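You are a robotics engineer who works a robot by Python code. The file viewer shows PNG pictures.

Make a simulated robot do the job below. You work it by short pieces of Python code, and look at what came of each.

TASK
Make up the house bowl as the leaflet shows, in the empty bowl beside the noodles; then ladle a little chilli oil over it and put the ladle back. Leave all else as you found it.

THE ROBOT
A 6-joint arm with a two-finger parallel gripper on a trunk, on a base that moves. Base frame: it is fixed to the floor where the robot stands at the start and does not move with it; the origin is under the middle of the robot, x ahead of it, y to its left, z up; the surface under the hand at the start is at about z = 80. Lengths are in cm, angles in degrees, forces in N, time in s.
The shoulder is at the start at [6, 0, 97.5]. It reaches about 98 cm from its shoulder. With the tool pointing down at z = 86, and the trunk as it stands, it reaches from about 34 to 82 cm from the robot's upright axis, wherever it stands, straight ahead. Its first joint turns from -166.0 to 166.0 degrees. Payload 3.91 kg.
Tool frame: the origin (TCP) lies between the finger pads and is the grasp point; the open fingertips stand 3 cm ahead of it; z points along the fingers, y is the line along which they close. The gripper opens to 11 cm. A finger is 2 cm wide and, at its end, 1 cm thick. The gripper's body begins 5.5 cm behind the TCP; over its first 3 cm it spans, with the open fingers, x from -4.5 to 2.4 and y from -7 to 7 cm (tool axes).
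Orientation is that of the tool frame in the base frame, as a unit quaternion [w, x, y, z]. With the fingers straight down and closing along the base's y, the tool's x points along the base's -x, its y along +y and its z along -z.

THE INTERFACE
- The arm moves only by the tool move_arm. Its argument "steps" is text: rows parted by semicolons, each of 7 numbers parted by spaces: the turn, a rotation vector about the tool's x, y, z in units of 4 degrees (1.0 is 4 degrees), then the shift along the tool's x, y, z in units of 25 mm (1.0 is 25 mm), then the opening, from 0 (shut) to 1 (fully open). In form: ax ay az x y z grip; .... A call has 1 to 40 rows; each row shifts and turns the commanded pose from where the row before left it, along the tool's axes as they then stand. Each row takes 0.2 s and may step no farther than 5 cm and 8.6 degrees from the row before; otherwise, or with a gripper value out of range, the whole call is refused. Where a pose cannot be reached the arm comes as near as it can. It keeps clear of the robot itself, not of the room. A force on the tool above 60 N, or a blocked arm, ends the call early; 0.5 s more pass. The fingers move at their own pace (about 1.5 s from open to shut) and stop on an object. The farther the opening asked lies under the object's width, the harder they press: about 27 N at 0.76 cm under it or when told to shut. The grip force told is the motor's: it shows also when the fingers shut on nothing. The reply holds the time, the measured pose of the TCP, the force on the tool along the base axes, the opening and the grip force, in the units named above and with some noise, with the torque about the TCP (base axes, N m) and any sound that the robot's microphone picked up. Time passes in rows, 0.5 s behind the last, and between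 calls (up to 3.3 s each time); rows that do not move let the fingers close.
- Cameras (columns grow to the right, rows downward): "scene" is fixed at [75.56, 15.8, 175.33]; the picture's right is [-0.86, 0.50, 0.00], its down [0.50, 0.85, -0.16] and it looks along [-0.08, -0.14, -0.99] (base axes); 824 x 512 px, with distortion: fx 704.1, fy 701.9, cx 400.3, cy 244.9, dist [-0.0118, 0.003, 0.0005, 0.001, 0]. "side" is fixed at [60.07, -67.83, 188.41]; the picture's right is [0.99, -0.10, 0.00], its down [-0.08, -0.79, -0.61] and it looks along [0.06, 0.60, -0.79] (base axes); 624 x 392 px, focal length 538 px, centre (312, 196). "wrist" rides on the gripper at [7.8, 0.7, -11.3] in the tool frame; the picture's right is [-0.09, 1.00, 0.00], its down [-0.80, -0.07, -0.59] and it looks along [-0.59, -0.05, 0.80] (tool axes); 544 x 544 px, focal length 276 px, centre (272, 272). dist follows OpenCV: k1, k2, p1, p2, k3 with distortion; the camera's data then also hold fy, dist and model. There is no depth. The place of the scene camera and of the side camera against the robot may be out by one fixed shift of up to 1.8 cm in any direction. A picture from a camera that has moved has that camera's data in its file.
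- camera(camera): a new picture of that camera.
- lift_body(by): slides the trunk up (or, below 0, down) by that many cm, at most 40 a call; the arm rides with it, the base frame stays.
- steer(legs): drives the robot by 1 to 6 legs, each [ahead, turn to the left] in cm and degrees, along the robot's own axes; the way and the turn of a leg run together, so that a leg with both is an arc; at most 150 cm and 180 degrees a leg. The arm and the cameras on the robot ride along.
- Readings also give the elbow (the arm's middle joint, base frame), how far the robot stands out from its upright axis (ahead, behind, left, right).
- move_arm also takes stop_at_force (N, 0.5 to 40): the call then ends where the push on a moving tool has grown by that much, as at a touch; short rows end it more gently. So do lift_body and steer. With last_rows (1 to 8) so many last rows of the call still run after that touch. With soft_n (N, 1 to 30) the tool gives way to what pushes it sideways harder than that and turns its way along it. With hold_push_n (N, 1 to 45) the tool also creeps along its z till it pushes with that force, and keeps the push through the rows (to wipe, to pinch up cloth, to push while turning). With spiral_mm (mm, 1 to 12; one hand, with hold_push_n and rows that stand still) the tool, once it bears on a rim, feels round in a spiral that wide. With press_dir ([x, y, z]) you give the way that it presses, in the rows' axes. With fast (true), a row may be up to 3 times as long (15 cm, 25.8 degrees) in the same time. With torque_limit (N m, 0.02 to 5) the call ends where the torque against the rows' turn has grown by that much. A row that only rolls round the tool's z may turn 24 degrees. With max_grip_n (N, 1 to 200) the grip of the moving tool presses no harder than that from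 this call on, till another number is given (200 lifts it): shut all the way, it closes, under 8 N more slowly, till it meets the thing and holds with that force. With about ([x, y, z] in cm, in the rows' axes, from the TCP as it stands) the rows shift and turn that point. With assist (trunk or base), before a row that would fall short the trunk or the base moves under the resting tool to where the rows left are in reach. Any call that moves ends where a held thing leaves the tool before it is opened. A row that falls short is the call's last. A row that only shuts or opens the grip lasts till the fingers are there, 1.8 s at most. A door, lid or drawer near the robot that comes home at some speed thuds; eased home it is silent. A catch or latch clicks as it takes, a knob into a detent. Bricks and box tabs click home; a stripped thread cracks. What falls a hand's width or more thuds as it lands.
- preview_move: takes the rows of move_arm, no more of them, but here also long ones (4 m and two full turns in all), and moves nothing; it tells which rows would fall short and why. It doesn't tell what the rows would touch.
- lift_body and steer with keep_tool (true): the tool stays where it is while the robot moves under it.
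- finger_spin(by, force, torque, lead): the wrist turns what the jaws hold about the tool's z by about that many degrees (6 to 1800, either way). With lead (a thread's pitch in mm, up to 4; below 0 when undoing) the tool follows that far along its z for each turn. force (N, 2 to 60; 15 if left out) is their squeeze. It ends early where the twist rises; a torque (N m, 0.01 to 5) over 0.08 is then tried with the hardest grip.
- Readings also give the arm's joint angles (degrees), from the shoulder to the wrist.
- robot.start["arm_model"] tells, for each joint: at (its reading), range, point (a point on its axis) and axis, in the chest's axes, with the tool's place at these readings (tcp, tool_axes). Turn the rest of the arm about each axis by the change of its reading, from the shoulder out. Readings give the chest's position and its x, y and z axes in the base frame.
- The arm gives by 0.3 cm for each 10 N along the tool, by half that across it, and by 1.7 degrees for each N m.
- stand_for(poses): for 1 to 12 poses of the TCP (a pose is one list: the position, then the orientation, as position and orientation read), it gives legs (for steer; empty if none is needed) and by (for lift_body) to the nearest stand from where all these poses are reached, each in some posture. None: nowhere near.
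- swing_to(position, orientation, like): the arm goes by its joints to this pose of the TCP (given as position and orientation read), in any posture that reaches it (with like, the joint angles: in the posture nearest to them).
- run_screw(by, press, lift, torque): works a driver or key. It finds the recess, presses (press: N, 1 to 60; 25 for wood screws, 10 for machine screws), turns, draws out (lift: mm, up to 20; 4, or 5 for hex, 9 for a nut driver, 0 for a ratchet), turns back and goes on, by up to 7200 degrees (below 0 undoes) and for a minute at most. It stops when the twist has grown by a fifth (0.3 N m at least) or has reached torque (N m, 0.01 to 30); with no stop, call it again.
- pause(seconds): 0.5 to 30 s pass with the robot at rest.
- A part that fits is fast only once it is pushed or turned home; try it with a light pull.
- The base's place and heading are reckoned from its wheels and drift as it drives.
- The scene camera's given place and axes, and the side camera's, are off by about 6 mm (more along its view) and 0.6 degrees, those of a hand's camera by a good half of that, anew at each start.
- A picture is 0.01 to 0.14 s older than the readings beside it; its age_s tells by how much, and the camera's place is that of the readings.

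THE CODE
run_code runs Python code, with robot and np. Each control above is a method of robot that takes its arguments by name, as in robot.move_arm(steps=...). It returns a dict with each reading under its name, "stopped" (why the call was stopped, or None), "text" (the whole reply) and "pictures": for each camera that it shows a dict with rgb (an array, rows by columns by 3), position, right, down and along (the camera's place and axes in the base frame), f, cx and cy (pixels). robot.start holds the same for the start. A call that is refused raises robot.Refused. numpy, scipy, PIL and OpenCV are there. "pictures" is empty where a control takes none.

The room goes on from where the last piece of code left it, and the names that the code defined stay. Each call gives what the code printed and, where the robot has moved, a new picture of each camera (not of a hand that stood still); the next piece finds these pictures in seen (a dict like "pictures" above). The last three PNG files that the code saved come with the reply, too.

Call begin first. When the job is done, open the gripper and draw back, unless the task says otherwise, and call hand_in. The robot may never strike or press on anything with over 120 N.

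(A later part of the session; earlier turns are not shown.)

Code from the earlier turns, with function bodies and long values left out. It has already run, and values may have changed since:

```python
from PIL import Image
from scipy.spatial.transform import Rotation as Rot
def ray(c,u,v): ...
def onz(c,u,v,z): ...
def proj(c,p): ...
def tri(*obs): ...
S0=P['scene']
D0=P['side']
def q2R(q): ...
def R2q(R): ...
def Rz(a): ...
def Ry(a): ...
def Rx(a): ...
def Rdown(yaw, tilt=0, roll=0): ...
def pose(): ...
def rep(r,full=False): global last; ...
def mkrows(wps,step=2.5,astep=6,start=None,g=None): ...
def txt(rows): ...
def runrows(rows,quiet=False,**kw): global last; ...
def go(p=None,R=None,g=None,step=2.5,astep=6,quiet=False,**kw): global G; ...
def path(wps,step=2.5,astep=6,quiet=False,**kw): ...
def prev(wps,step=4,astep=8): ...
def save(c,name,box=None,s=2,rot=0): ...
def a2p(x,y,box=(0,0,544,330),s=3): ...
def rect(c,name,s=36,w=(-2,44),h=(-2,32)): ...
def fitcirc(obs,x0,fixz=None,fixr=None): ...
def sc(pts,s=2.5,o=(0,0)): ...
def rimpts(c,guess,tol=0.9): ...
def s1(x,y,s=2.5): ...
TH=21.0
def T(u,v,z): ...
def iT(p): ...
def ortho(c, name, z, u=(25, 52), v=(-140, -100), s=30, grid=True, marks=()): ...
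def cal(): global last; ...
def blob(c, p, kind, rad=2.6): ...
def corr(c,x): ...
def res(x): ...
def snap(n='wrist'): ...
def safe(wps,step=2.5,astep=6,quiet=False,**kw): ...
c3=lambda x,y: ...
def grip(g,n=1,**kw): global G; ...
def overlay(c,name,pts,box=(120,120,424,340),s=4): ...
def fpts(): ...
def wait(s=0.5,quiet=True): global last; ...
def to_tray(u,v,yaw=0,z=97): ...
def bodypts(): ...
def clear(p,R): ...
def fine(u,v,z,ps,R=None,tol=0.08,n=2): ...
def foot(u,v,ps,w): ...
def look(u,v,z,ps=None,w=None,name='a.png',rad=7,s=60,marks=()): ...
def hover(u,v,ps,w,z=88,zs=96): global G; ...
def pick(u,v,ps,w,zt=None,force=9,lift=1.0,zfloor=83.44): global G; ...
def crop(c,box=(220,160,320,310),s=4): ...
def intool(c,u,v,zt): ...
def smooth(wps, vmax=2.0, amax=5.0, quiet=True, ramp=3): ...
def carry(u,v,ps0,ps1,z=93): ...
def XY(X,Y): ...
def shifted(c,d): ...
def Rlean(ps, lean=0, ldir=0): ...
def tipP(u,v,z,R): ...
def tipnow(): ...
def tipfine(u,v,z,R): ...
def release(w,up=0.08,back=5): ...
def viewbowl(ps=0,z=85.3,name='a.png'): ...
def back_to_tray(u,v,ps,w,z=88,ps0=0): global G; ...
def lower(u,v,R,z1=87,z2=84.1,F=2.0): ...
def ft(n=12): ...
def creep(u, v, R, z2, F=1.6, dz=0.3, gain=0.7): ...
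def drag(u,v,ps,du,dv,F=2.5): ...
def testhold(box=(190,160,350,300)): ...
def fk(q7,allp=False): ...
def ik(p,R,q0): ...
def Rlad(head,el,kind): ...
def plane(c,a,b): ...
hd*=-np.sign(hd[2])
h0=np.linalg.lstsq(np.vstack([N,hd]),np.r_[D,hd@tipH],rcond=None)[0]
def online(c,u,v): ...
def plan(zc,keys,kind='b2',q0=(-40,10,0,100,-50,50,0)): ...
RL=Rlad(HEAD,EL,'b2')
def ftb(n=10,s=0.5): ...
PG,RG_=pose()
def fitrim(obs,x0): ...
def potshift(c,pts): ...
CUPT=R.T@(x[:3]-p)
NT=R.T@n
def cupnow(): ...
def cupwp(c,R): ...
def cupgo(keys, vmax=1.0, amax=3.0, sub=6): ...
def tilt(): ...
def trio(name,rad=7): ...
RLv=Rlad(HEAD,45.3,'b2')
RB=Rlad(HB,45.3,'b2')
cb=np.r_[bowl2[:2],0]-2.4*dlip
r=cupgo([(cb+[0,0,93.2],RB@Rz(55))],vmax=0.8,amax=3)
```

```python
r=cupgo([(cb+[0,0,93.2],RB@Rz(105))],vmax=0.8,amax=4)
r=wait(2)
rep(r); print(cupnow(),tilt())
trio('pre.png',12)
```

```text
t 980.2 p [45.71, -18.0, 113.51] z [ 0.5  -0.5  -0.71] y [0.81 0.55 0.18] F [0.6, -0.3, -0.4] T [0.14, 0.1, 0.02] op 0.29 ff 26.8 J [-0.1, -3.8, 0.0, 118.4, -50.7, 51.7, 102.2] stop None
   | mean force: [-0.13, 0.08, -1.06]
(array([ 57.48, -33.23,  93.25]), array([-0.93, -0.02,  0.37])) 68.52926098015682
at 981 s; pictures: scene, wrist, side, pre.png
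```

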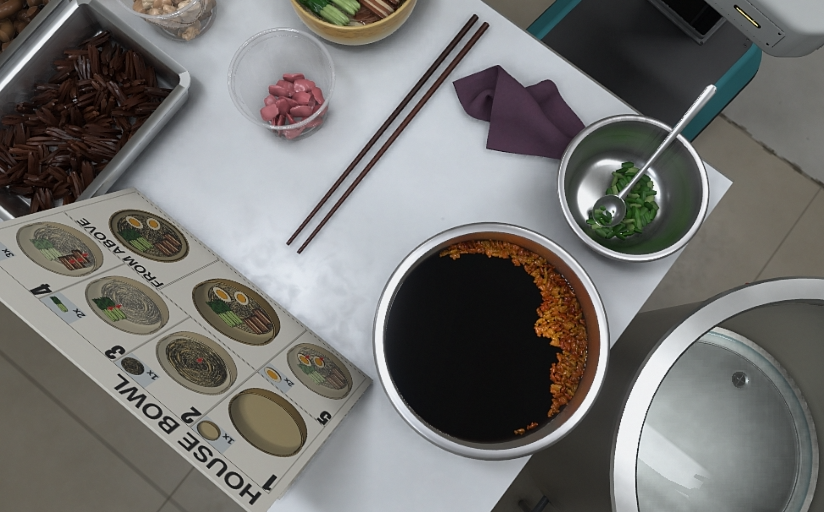

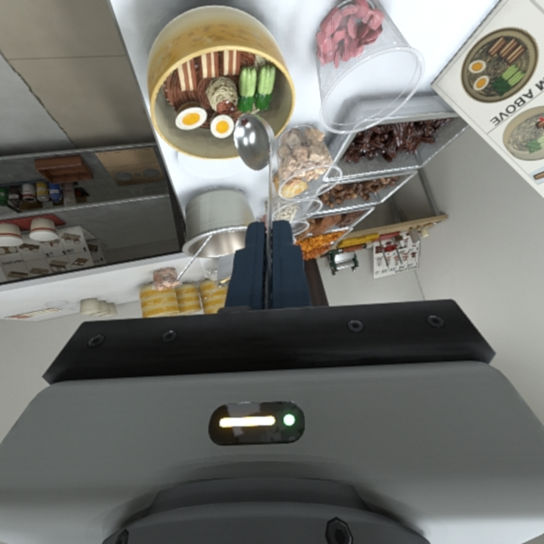

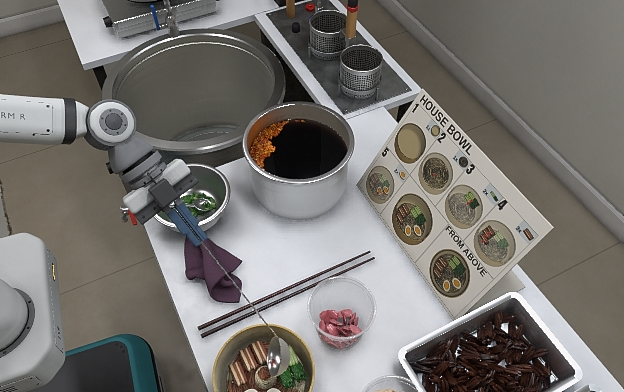

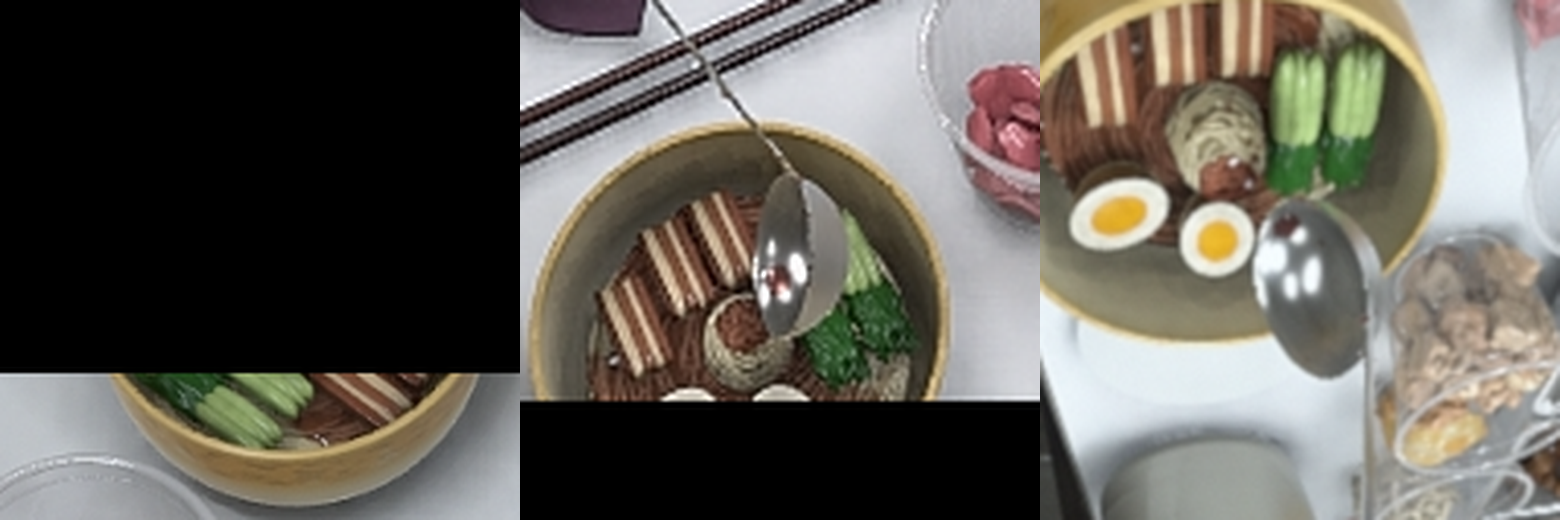

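```python
r=wait(2)
r=cupgo([(cb+[0,0,93.6],RB@Rz(50)),(cb+[0,0,95],RB)],vmax=0.8,amax=5)
r=wait(3)
print(ftb(10,0.5))
rep(r); print(cupnow(),tilt())
trio('pre.png',12)
```

```text
(array([-0.  , -0.14, -1.13]), array([12.9, 12.1, -0.6]))
t 991.7 p [42.63, -17.97, 113.05] z [ 0.49 -0.5  -0.71] y [-0.5   0.51 -0.7 ] F [-0.6, 0.5, -1.9] T [0.11, 0.13, -0.02] op 0.29 ff 27.4 J [-1.2, -8.0, 0.0, 123.2, -50.8, 52.1, -1.3] stop None
   | mean force: [0.02, 0.07, -1.04]
(array([ 57.58, -33.14,  94.97]), array([-0.01, -0.02,  1.  ])) 1.0872456143737808
at 997 s; pictures: scene, wrist, side, pre.png
```

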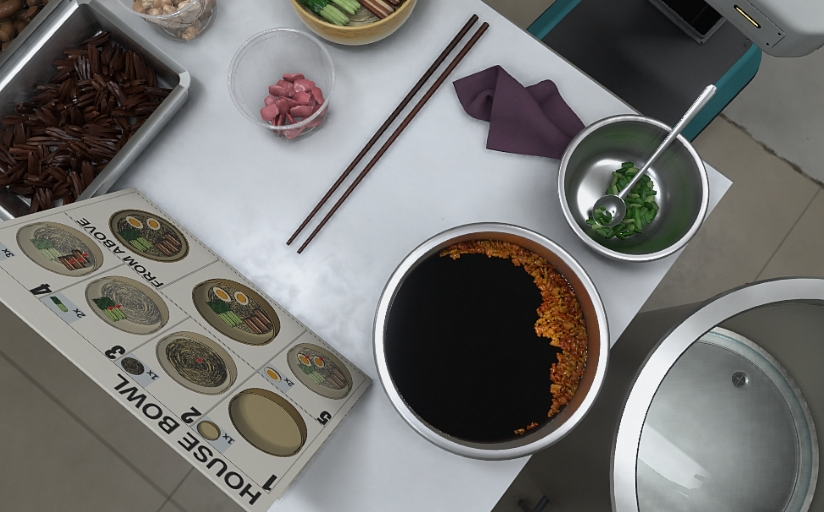

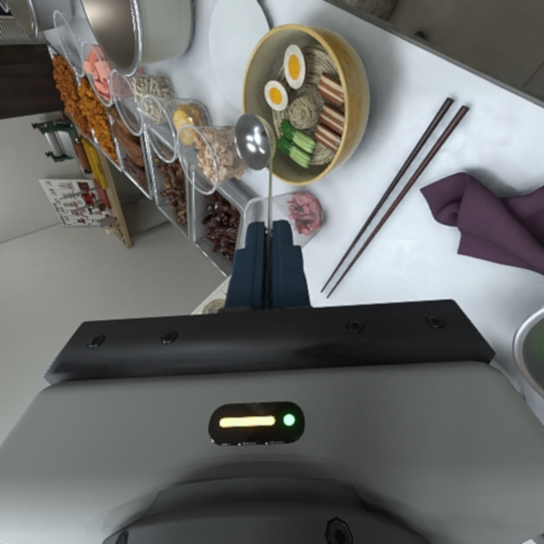

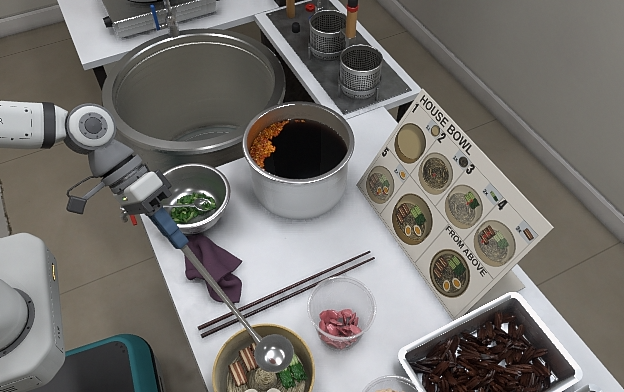

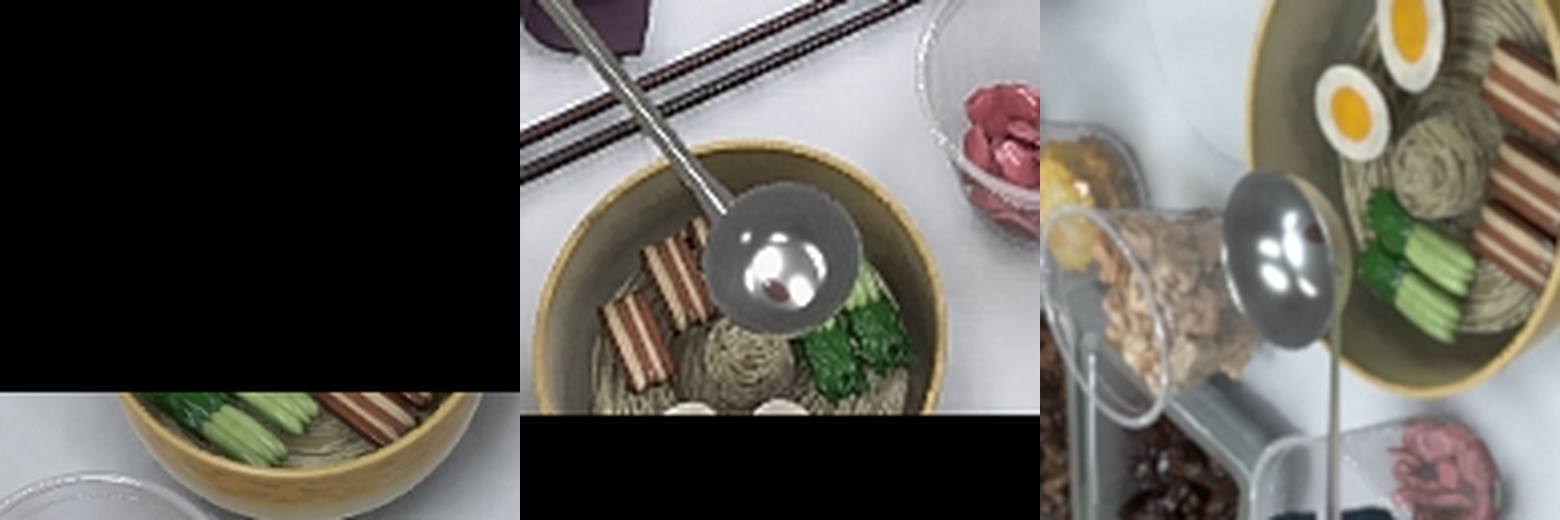

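```python
r=cupgo([(cb+[0,0,97],RB),((57,-18,101),Rlad(-35,45.3,'b2')),((64,5,104),Rlad(-19,45.3,'b2')),((68.5,16,104),RLv)],vmax=2.0,amax=4,sub=3)
rep(r); print(cupnow(),tilt())
print('rest cup', PG+RL@CUPT, RL@NT)
trio('pre.png',16)
```

```text
t 1002.3 p [47.7, 21.05, 122.01] z [ 0.68 -0.17 -0.71] y [-0.69  0.16 -0.71] F [-0.6, -0.2, -1.5] T [0.08, 0.18, -0.01] op 0.29 ff 27.2 J [-37.0, 17.6, 0.0, 78.7, -43.6, 68.1, -14.2] stop None
   | joints allow a turn about the tool's z of: [180.0, -150.0]
(array([ 68.42,  15.81, 104.01]), array([-0.  , -0.01,  1.  ])) 0.5531866342692893
rest cup [71.14 15.43 82.96] [ 0.01 -0.02  1.  ]
at 1003 s; pictures: scene, wrist, side, pre.png
```

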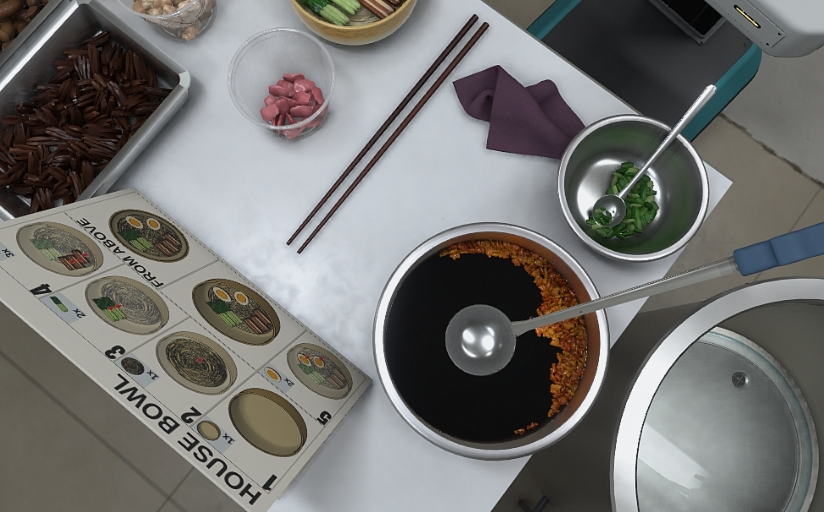

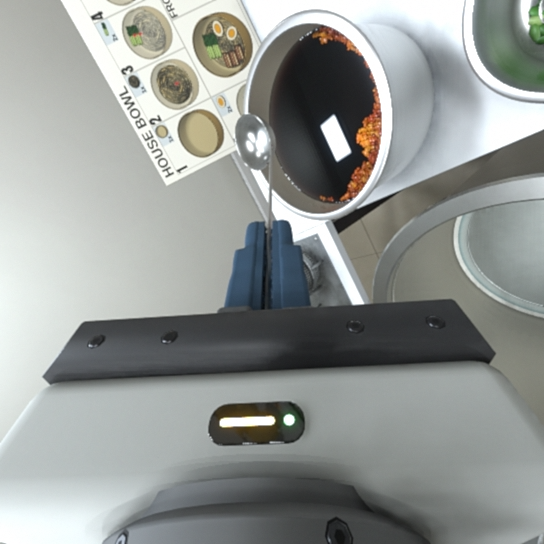

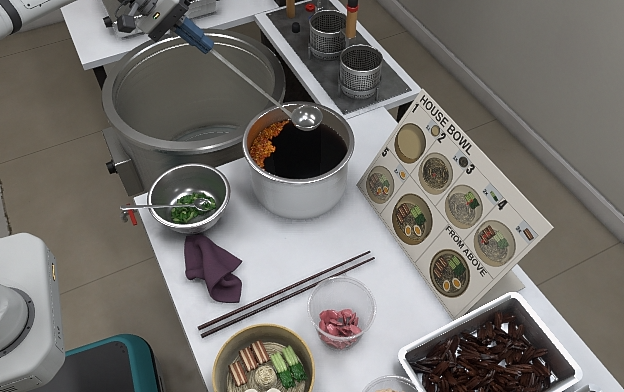

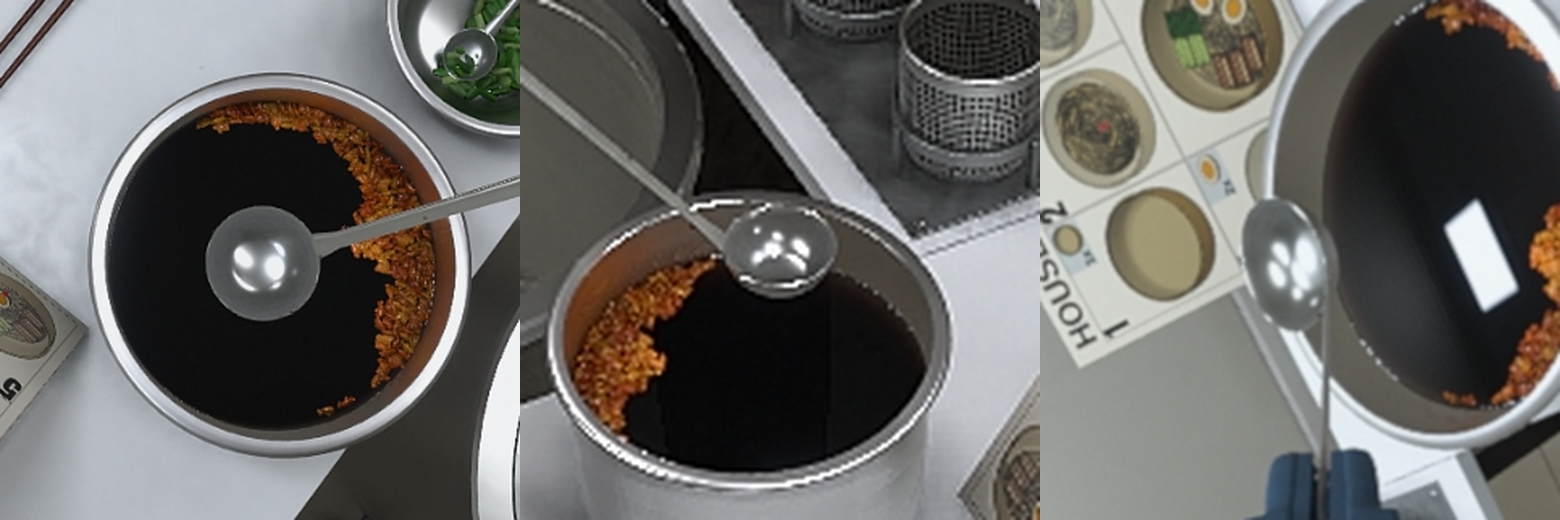

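```python
import time
t0=time.time()
F0,M0=ftb(4,0.5); print(F0,M0)
r=cupgo([((70,15.7,94),RLv@Rz(50))],vmax=1.5,amax=5,sub=4)
r=cupgo([((70,15.7,89.8),RLv@Rz(50)),((70.3,15.6,87.8),RLv)],vmax=0.6,amax=5,sub=4)
r=smooth([(PG+[0,0,2],RL)],vmax=0.6,amax=3)
rep(r); print(cupnow(),tilt(),time.time()-t0)
trio('pre.png',16)
```

```text
[ 0.1  -0.06 -1.1 ] [ 5.   16.5   0.25]
t 1014.7 p [50.39, 20.51, 103.12] z [ 0.67 -0.17 -0.72] y [-0.7   0.17 -0.69] F [0.6, -0.4, 0.4] T [0.02, 0.08, -0.02] op 0.3 ff 27.1 J [-34.0, 26.0, 0.0, 95.7, -54.2, 49.1, 5.9] stop None
   | joints allow a turn about the tool's z of: [160.0, -170.0]
(array([70.8 , 15.38, 84.74]), array([ 0.01, -0.02,  1.  ])) 1.4026129262939102 332.65881299972534
at 1015 s; pictures: scene, wrist, side, pre.png
```

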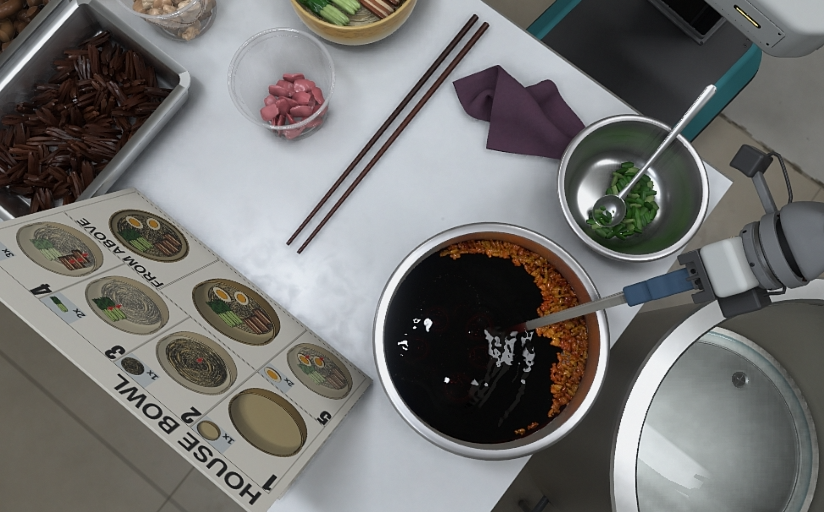

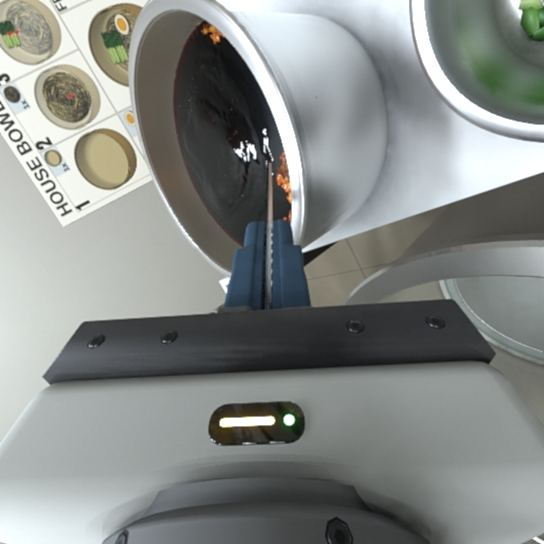

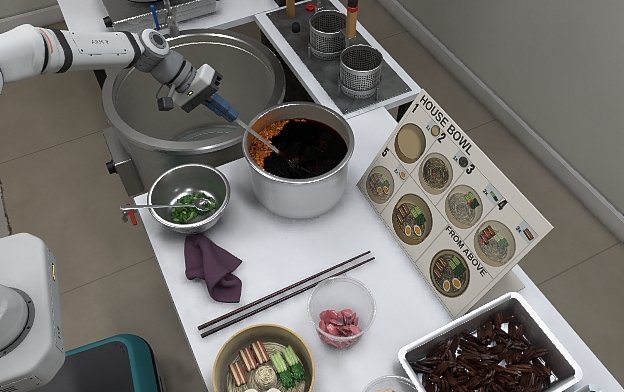

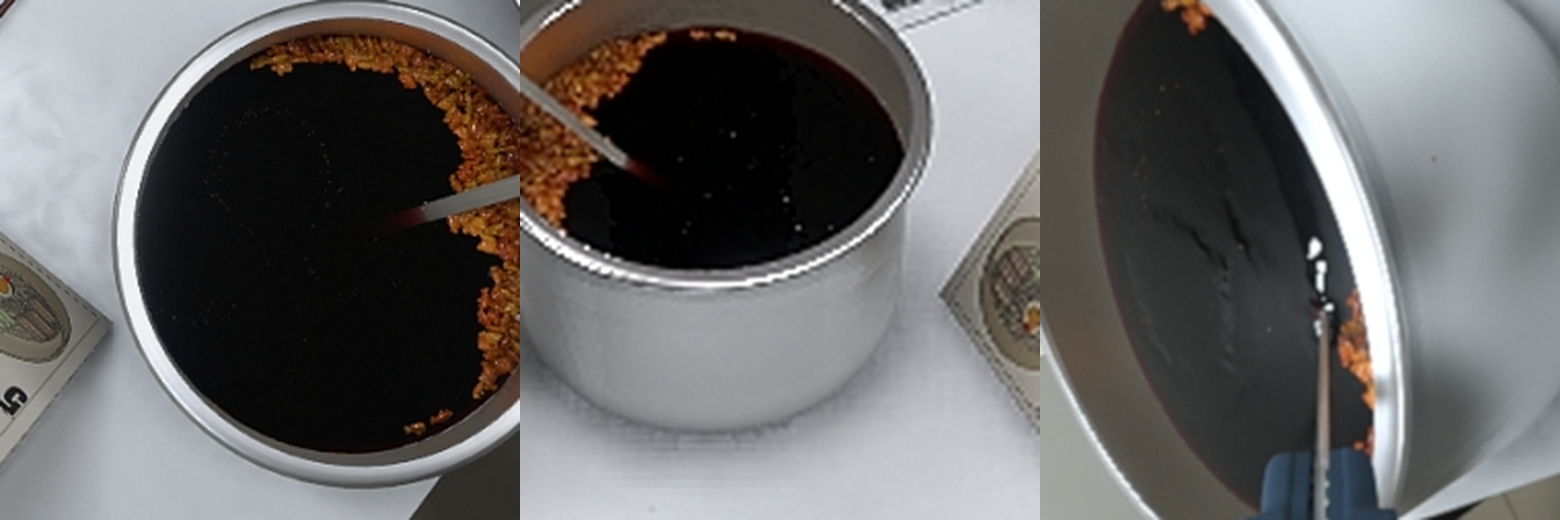

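```python
t0=time.time()
r=safe([(PG+[0,0,0.05],RL)],step=0.25,stop_at_force=3)
rep(r); print(PG,cupnow(),time.time()-t0)
print(ftb(2,0.5))
```

```text
t 1020.6 p [50.87, 20.52, 101.43] z [ 0.67 -0.17 -0.73] y [-0.7   0.17 -0.69] F [-0.4, 0.0, -0.4] T [0.05, 0.23, -0.03] op 0.3 ff 27.1 J [-33.7, 27.4, 0.0, 96.0, -55.0, 47.9, 7.2] stop None
   | joints allow a turn about the tool's z of: [160.0, -180.0]
t 1020.6 p [50.87, 20.52, 101.43] z [ 0.67 -0.17 -0.73] y [-0.7   0.17 -0.69] F [-0.4, 0.0, -0.4] T [0.05, 0.23, -0.03] op 0.3 ff 27.1 J [-33.7, 27.4, 0.0, 96.0, -55.0, 47.9, 7.2] stop None
   | joints allow a turn about the tool's z of: [160.0, -180.0]
[ 50.73  20.53 101.35] (array([71.18, 15.42, 82.93]), array([ 0.02, -0.02,  1.  ])) 335.71666502952576
(array([-0.01, -0.06, -0.78]), array([ 0.5, 16. ,  0. ]))
at 1022 s; pictures: scene, wrist, side
```

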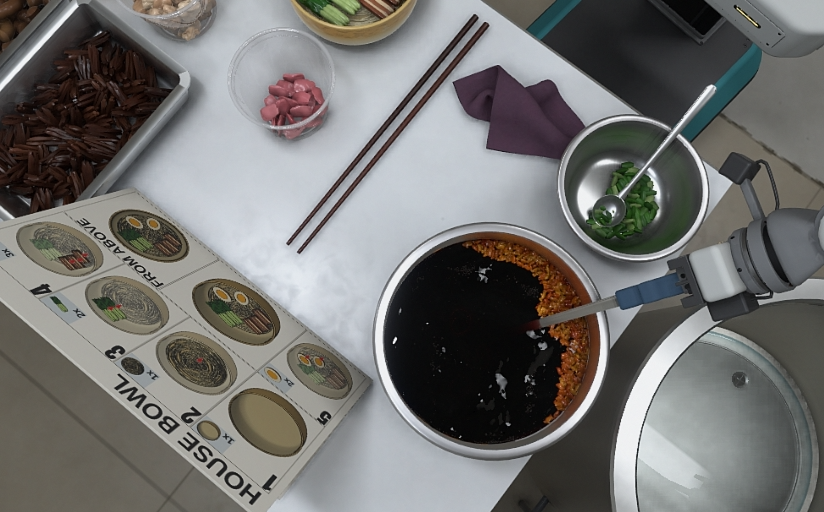

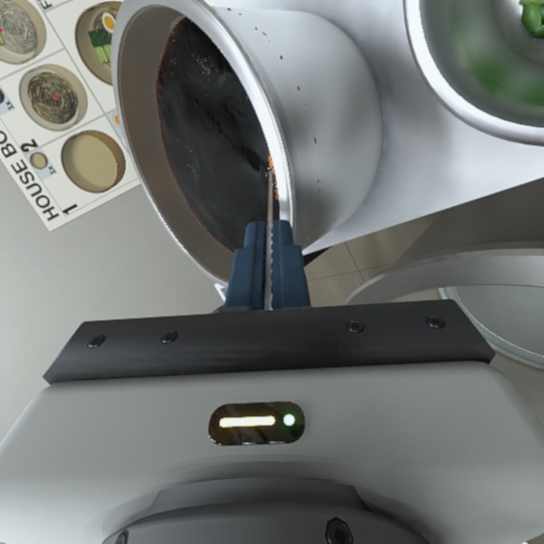

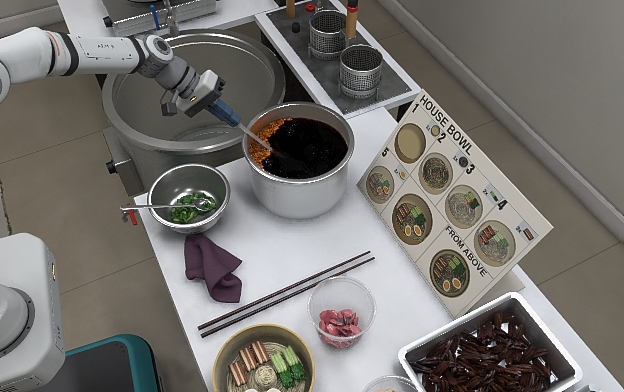

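```python
t0=time.time()
r=safe([(PG+[0.05,0,-0.25],RL)],step=0.12,stop_at_force=2.5,quiet=True)
rep(r); print(PG,cupnow(),time.time()-t0)
print(ftb(1,0.5))
```

```text
t 1026.5 p [50.94, 20.62, 101.43] z [ 0.67 -0.17 -0.72] y [-0.7   0.17 -0.69] F [-0.9, -0.5, -0.2] T [-0.01, 0.07, -0.01] op 0.28 ff 27.2 J [-33.8, 27.5, 0.0, 96.1, -55.5, 47.8, 7.8] stop stopped in row 3: the force on the tool changed by as much as was asked; the commanded pose now lies on the row's line, as far along as the tool got
   | joints allow a turn about the tool's z of: [160.0, -180.0]
   | stopped in row 3: the force on the tool changed by as much as was asked; the commanded pose now lies on the row's line, as far along as the tool got
t 1026.5 p [50.94, 20.62, 101.43] z [ 0.67 -0.17 -0.72] y [-0.7   0.17 -0.69] F [-0.9, -0.5, -0.2] T [-0.01, 0.07, -0.01] op 0.28 ff 27.2 J [-33.8, 27.5, 0.0, 96.1, -55.5, 47.8, 7.8] stop stopped in row 3: the force on the tool changed by as much as was asked; the commanded pose now lies on the row's line, as far along as the tool got
   | joints allow a turn about the tool's z of: [160.0, -180.0]
   | stopped in row 3: the force on the tool changed by as much as was asked; the commanded pose now lies on the row's line, as far along as the tool got
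[ 50.73  20.53 101.35] (array([71.32, 15.46, 83.03]), array([ 0.01, -0.02,  1.  ])) 294.48220777511597
(array([-0.51,  0.47, -0.26]), array([-1.,  5., -3.]))
at 1027 s; pictures: scene, wrist, side
```

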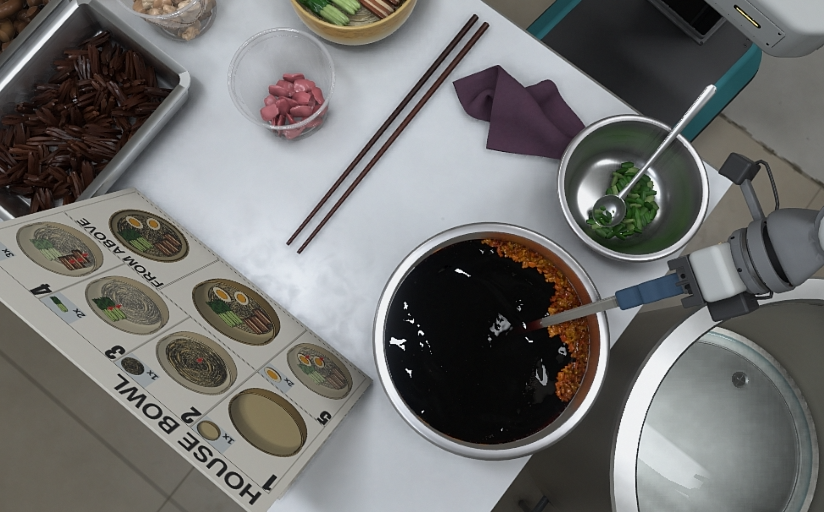

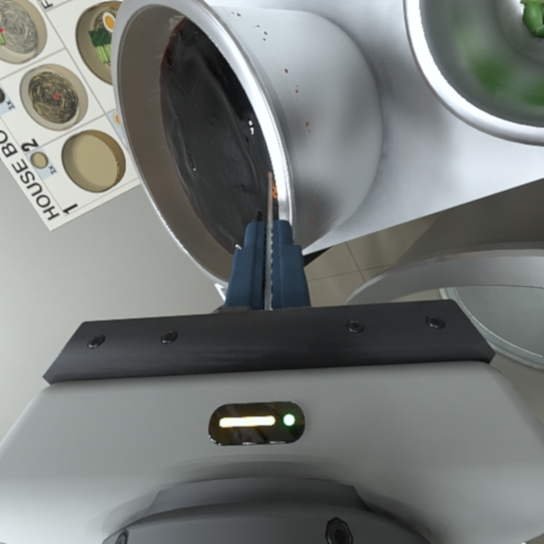

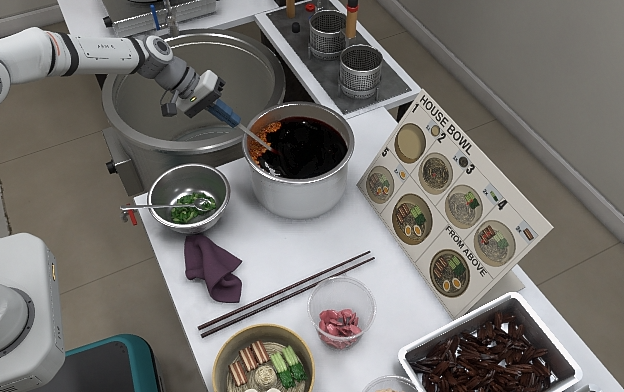

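```python
t0=time.time()
G=0.4
r=runrows([[0,0,0,0,0,0,g] for g in (0.06,0.12,0.25,0.4)])
print(time.time()-t0)
```

```text
t 1032.3 p [50.72, 20.57, 101.47] z [ 0.67 -0.17 -0.72] y [-0.7   0.17 -0.69] F [-0.3, -0.2, -1.5] T [0.02, 0.03, -0.01] op 4.42 ff 0.1 J [-33.9, 27.5, 0.0, 96.2, -55.5, 47.8, 7.8] stop None
   | mean force: [-0.25, 0.05, -0.11]
   | joints allow a turn about the tool's z of: [160.0, -180.0]
292.89225721359253
at 1032 s; pictures: scene, wrist, side
```

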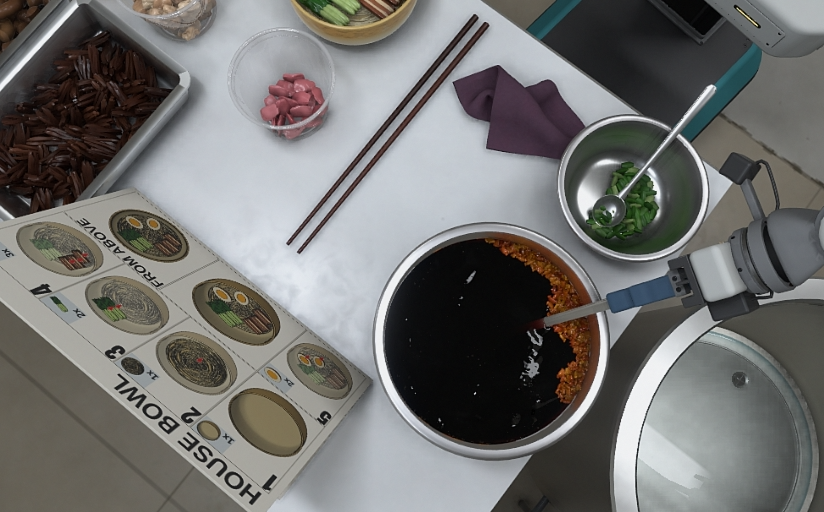

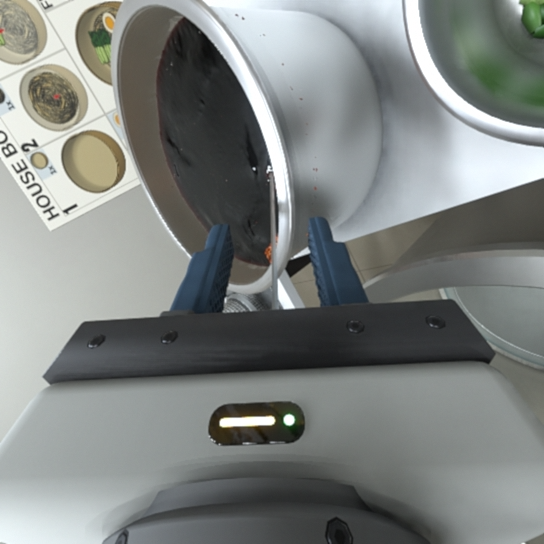

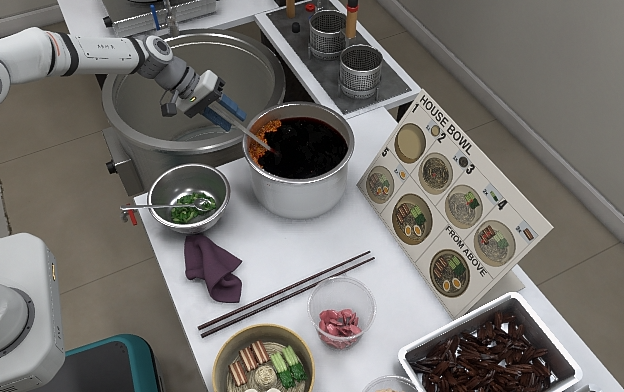

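```python
t0=time.time()
p,R=pose(); print(h0,hd,h0-hd*12)
r=safe([(p-R[:,2]*16,RL)],step=2.0,quiet=True)
rep(r); print(time.time()-t0)
c=snap('scene')
a=S0['rgb'] if isinstance(S0,dict) else S0
Image.fromarray(np.vstack([a[190:480,340:824],c['rgb'][190:480,340:824]])).resize((968,1160),Image.LANCZOS).save('cmp.png')
```

```text
[ 48.    21.25 104.16] [ 0.67 -0.17 -0.72] [ 39.93  23.24 112.82]
t 1038.0 p [40.03, 23.14, 112.95] z [ 0.67 -0.17 -0.72] y [-0.7   0.17 -0.69] F [0.6, -0.5, 0.8] T [-0.01, 0.01, -0.01] op 4.42 ff 0.1 J [-45.1, 15.5, 0.0, 95.3, -47.7, 63.6, 3.2] stop None
   | joints allow a turn about the tool's z of: [170.0, -170.0]
357.2857708930969
at 1038 s; pictures: scene, wrist, side, cmp.png
```

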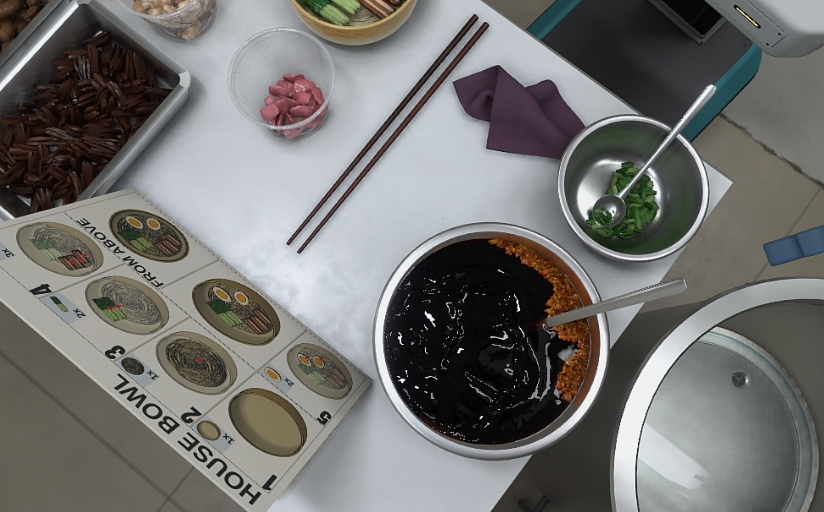

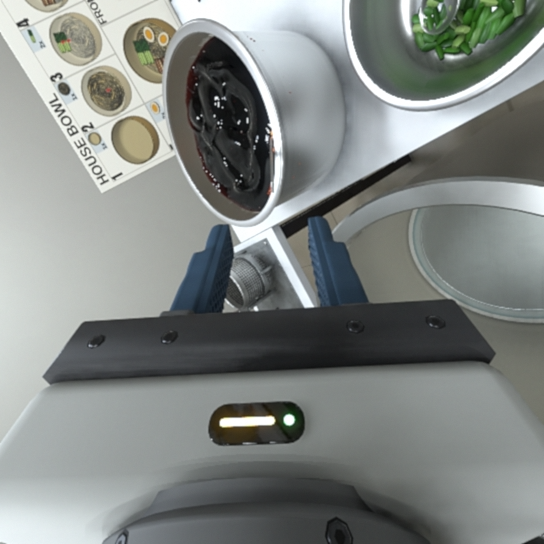

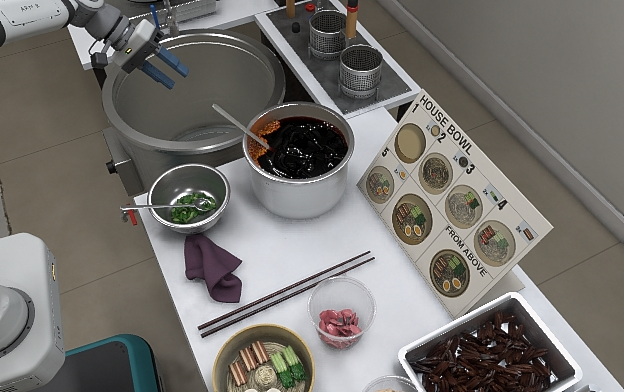

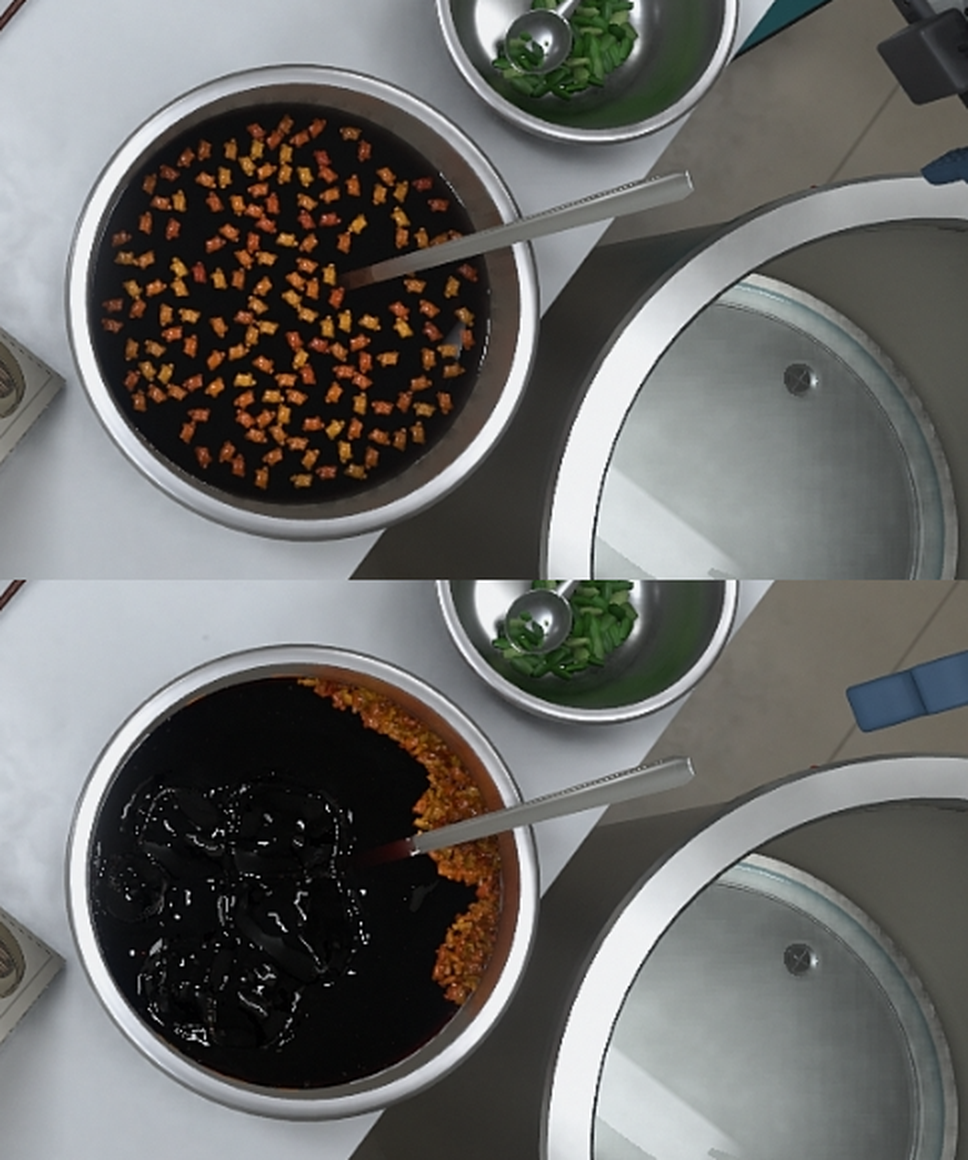

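```python
t0=time.time()
G=1.0
Rv=Rdown(TH-10)
p,R=pose()
Rm=R@Rot.from_rotvec(0.5*Rot.from_matrix(R.T@Rv).as_rotvec()).as_matrix()
print(T(42,-51,104))
r=safe([((41,10,117),Rm),((48,-15,114),Rv),(T(42,-51,106),Rv)],step=4.0,astep=7,quiet=True)
rep(r); print(time.time()-t0)
c=snap('wrist')
u,v=proj(c,np.array([55.3,-34.25,85]))
Image.fromarray(c['rgb']).crop((int(u-110),int(v-110),int(u+110),int(v+110))).resize((1000,1000),Image.LANCZOS).save('bowl.png')
```

```text
[ 57.49 -32.56 104.  ]
t 1046.0 p [57.69, -32.15, 105.73] z [ 0.01  0.   -1.  ] y [-0.19  0.98  0.  ] F [-0.2, 0.7, -0.8] T [-0.02, 0.01, 0.01] op 10.96 ff 0.1 J [29.4, 29.3, 0.0, 76.9, 0.3, 73.6, -26.6] stop None
   | joints allow a turn about the tool's z of: [200.0, -140.0]
578.8082110881805
at 1046 s; pictures: scene, wrist, side, bowl.png
```

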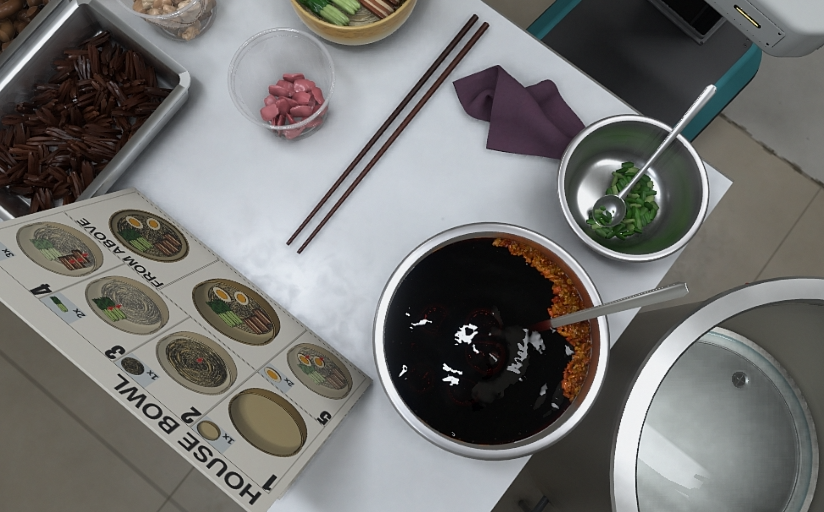

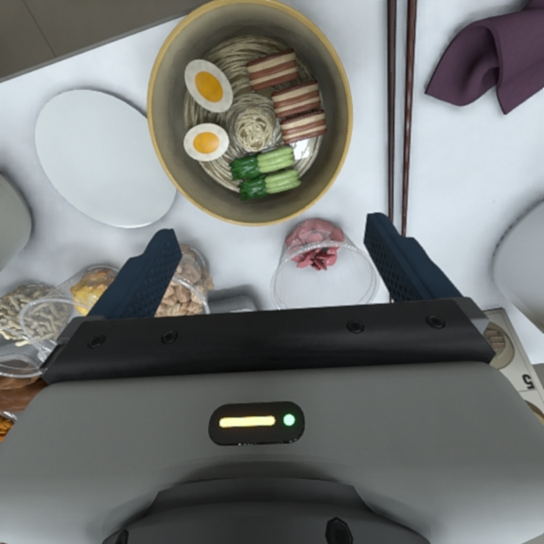

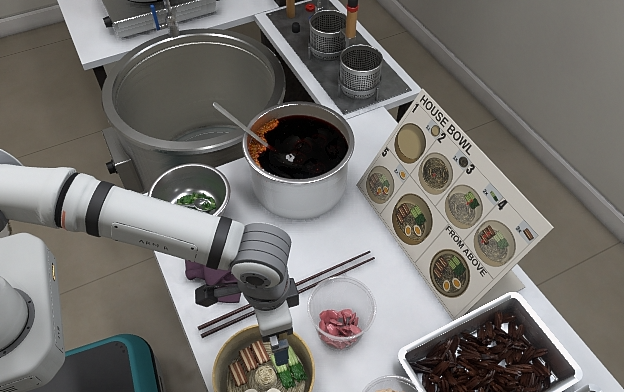

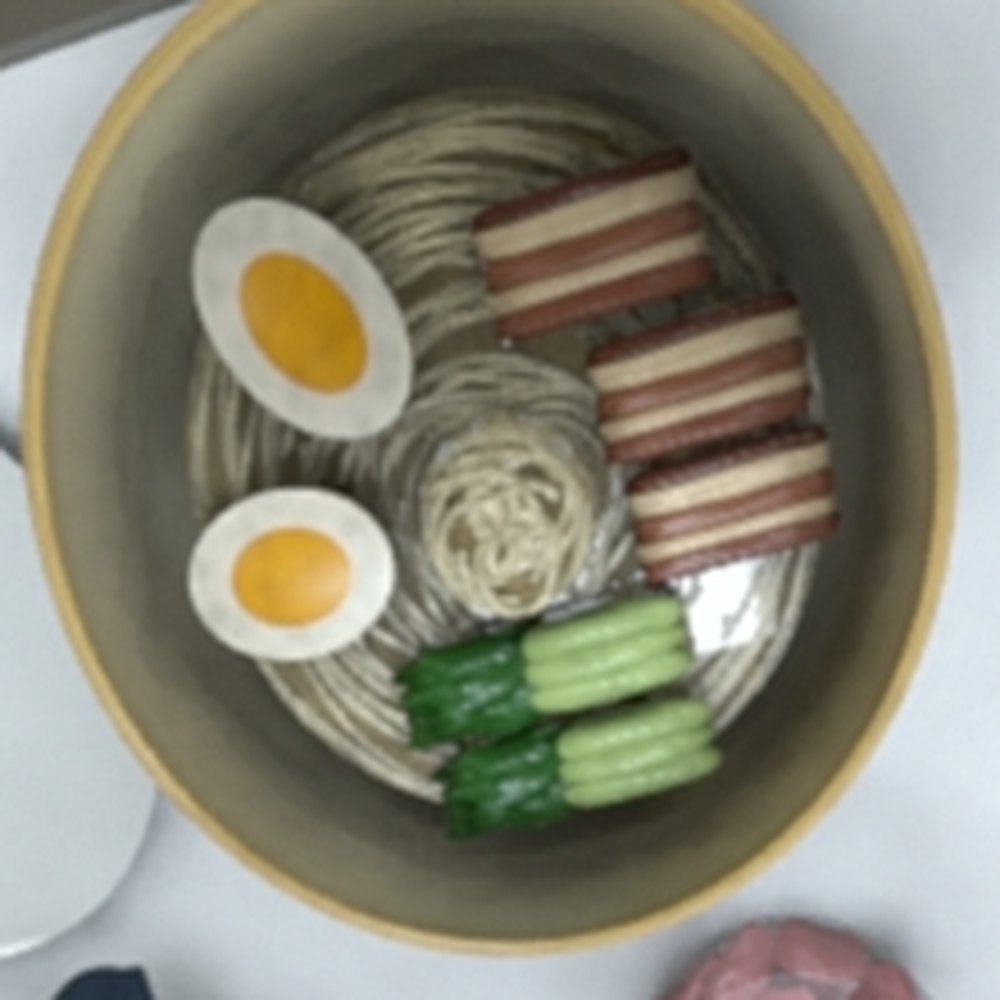

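```python
t0=time.time()
r=safe([((54,-30,114),Rv),((42,-22,120),Rv)],step=4.5,astep=7,quiet=True)
rep(r); print(time.time()-t0)
c=snap('scene'); d=snap('side')
a=S0['rgb'] if isinstance(S0,dict) else S0
b=D0['rgb'] if isinstance(D0,dict) else D0
Image.fromarray(np.vstack([a,c['rgb']])).save('cmp.png')
Image.fromarray(np.hstack([b[80:392,120:480],d['rgb'][80:392,120:480]])).resize((1800,780),Image.LANCZOS).save('cmp2.png')
```

```text
t 1051.5 p [42.1, -22.33, 120.22] z [-0. -0. -1.] y [-0.2   0.98 -0.  ] F [-0.1, 0.8, -0.4] T [0.01, 0.02, -0.02] op 10.96 ff 0.1 J [21.7, 1.7, 0.0, 92.6, -0.2, 85.8, -18.8] stop None
   | joints allow a turn about the tool's z of: [190.0, -150.0]
358.3245007991791
at 1052 s; pictures: scene, wrist, side, cmp.png, cmp2.png
```

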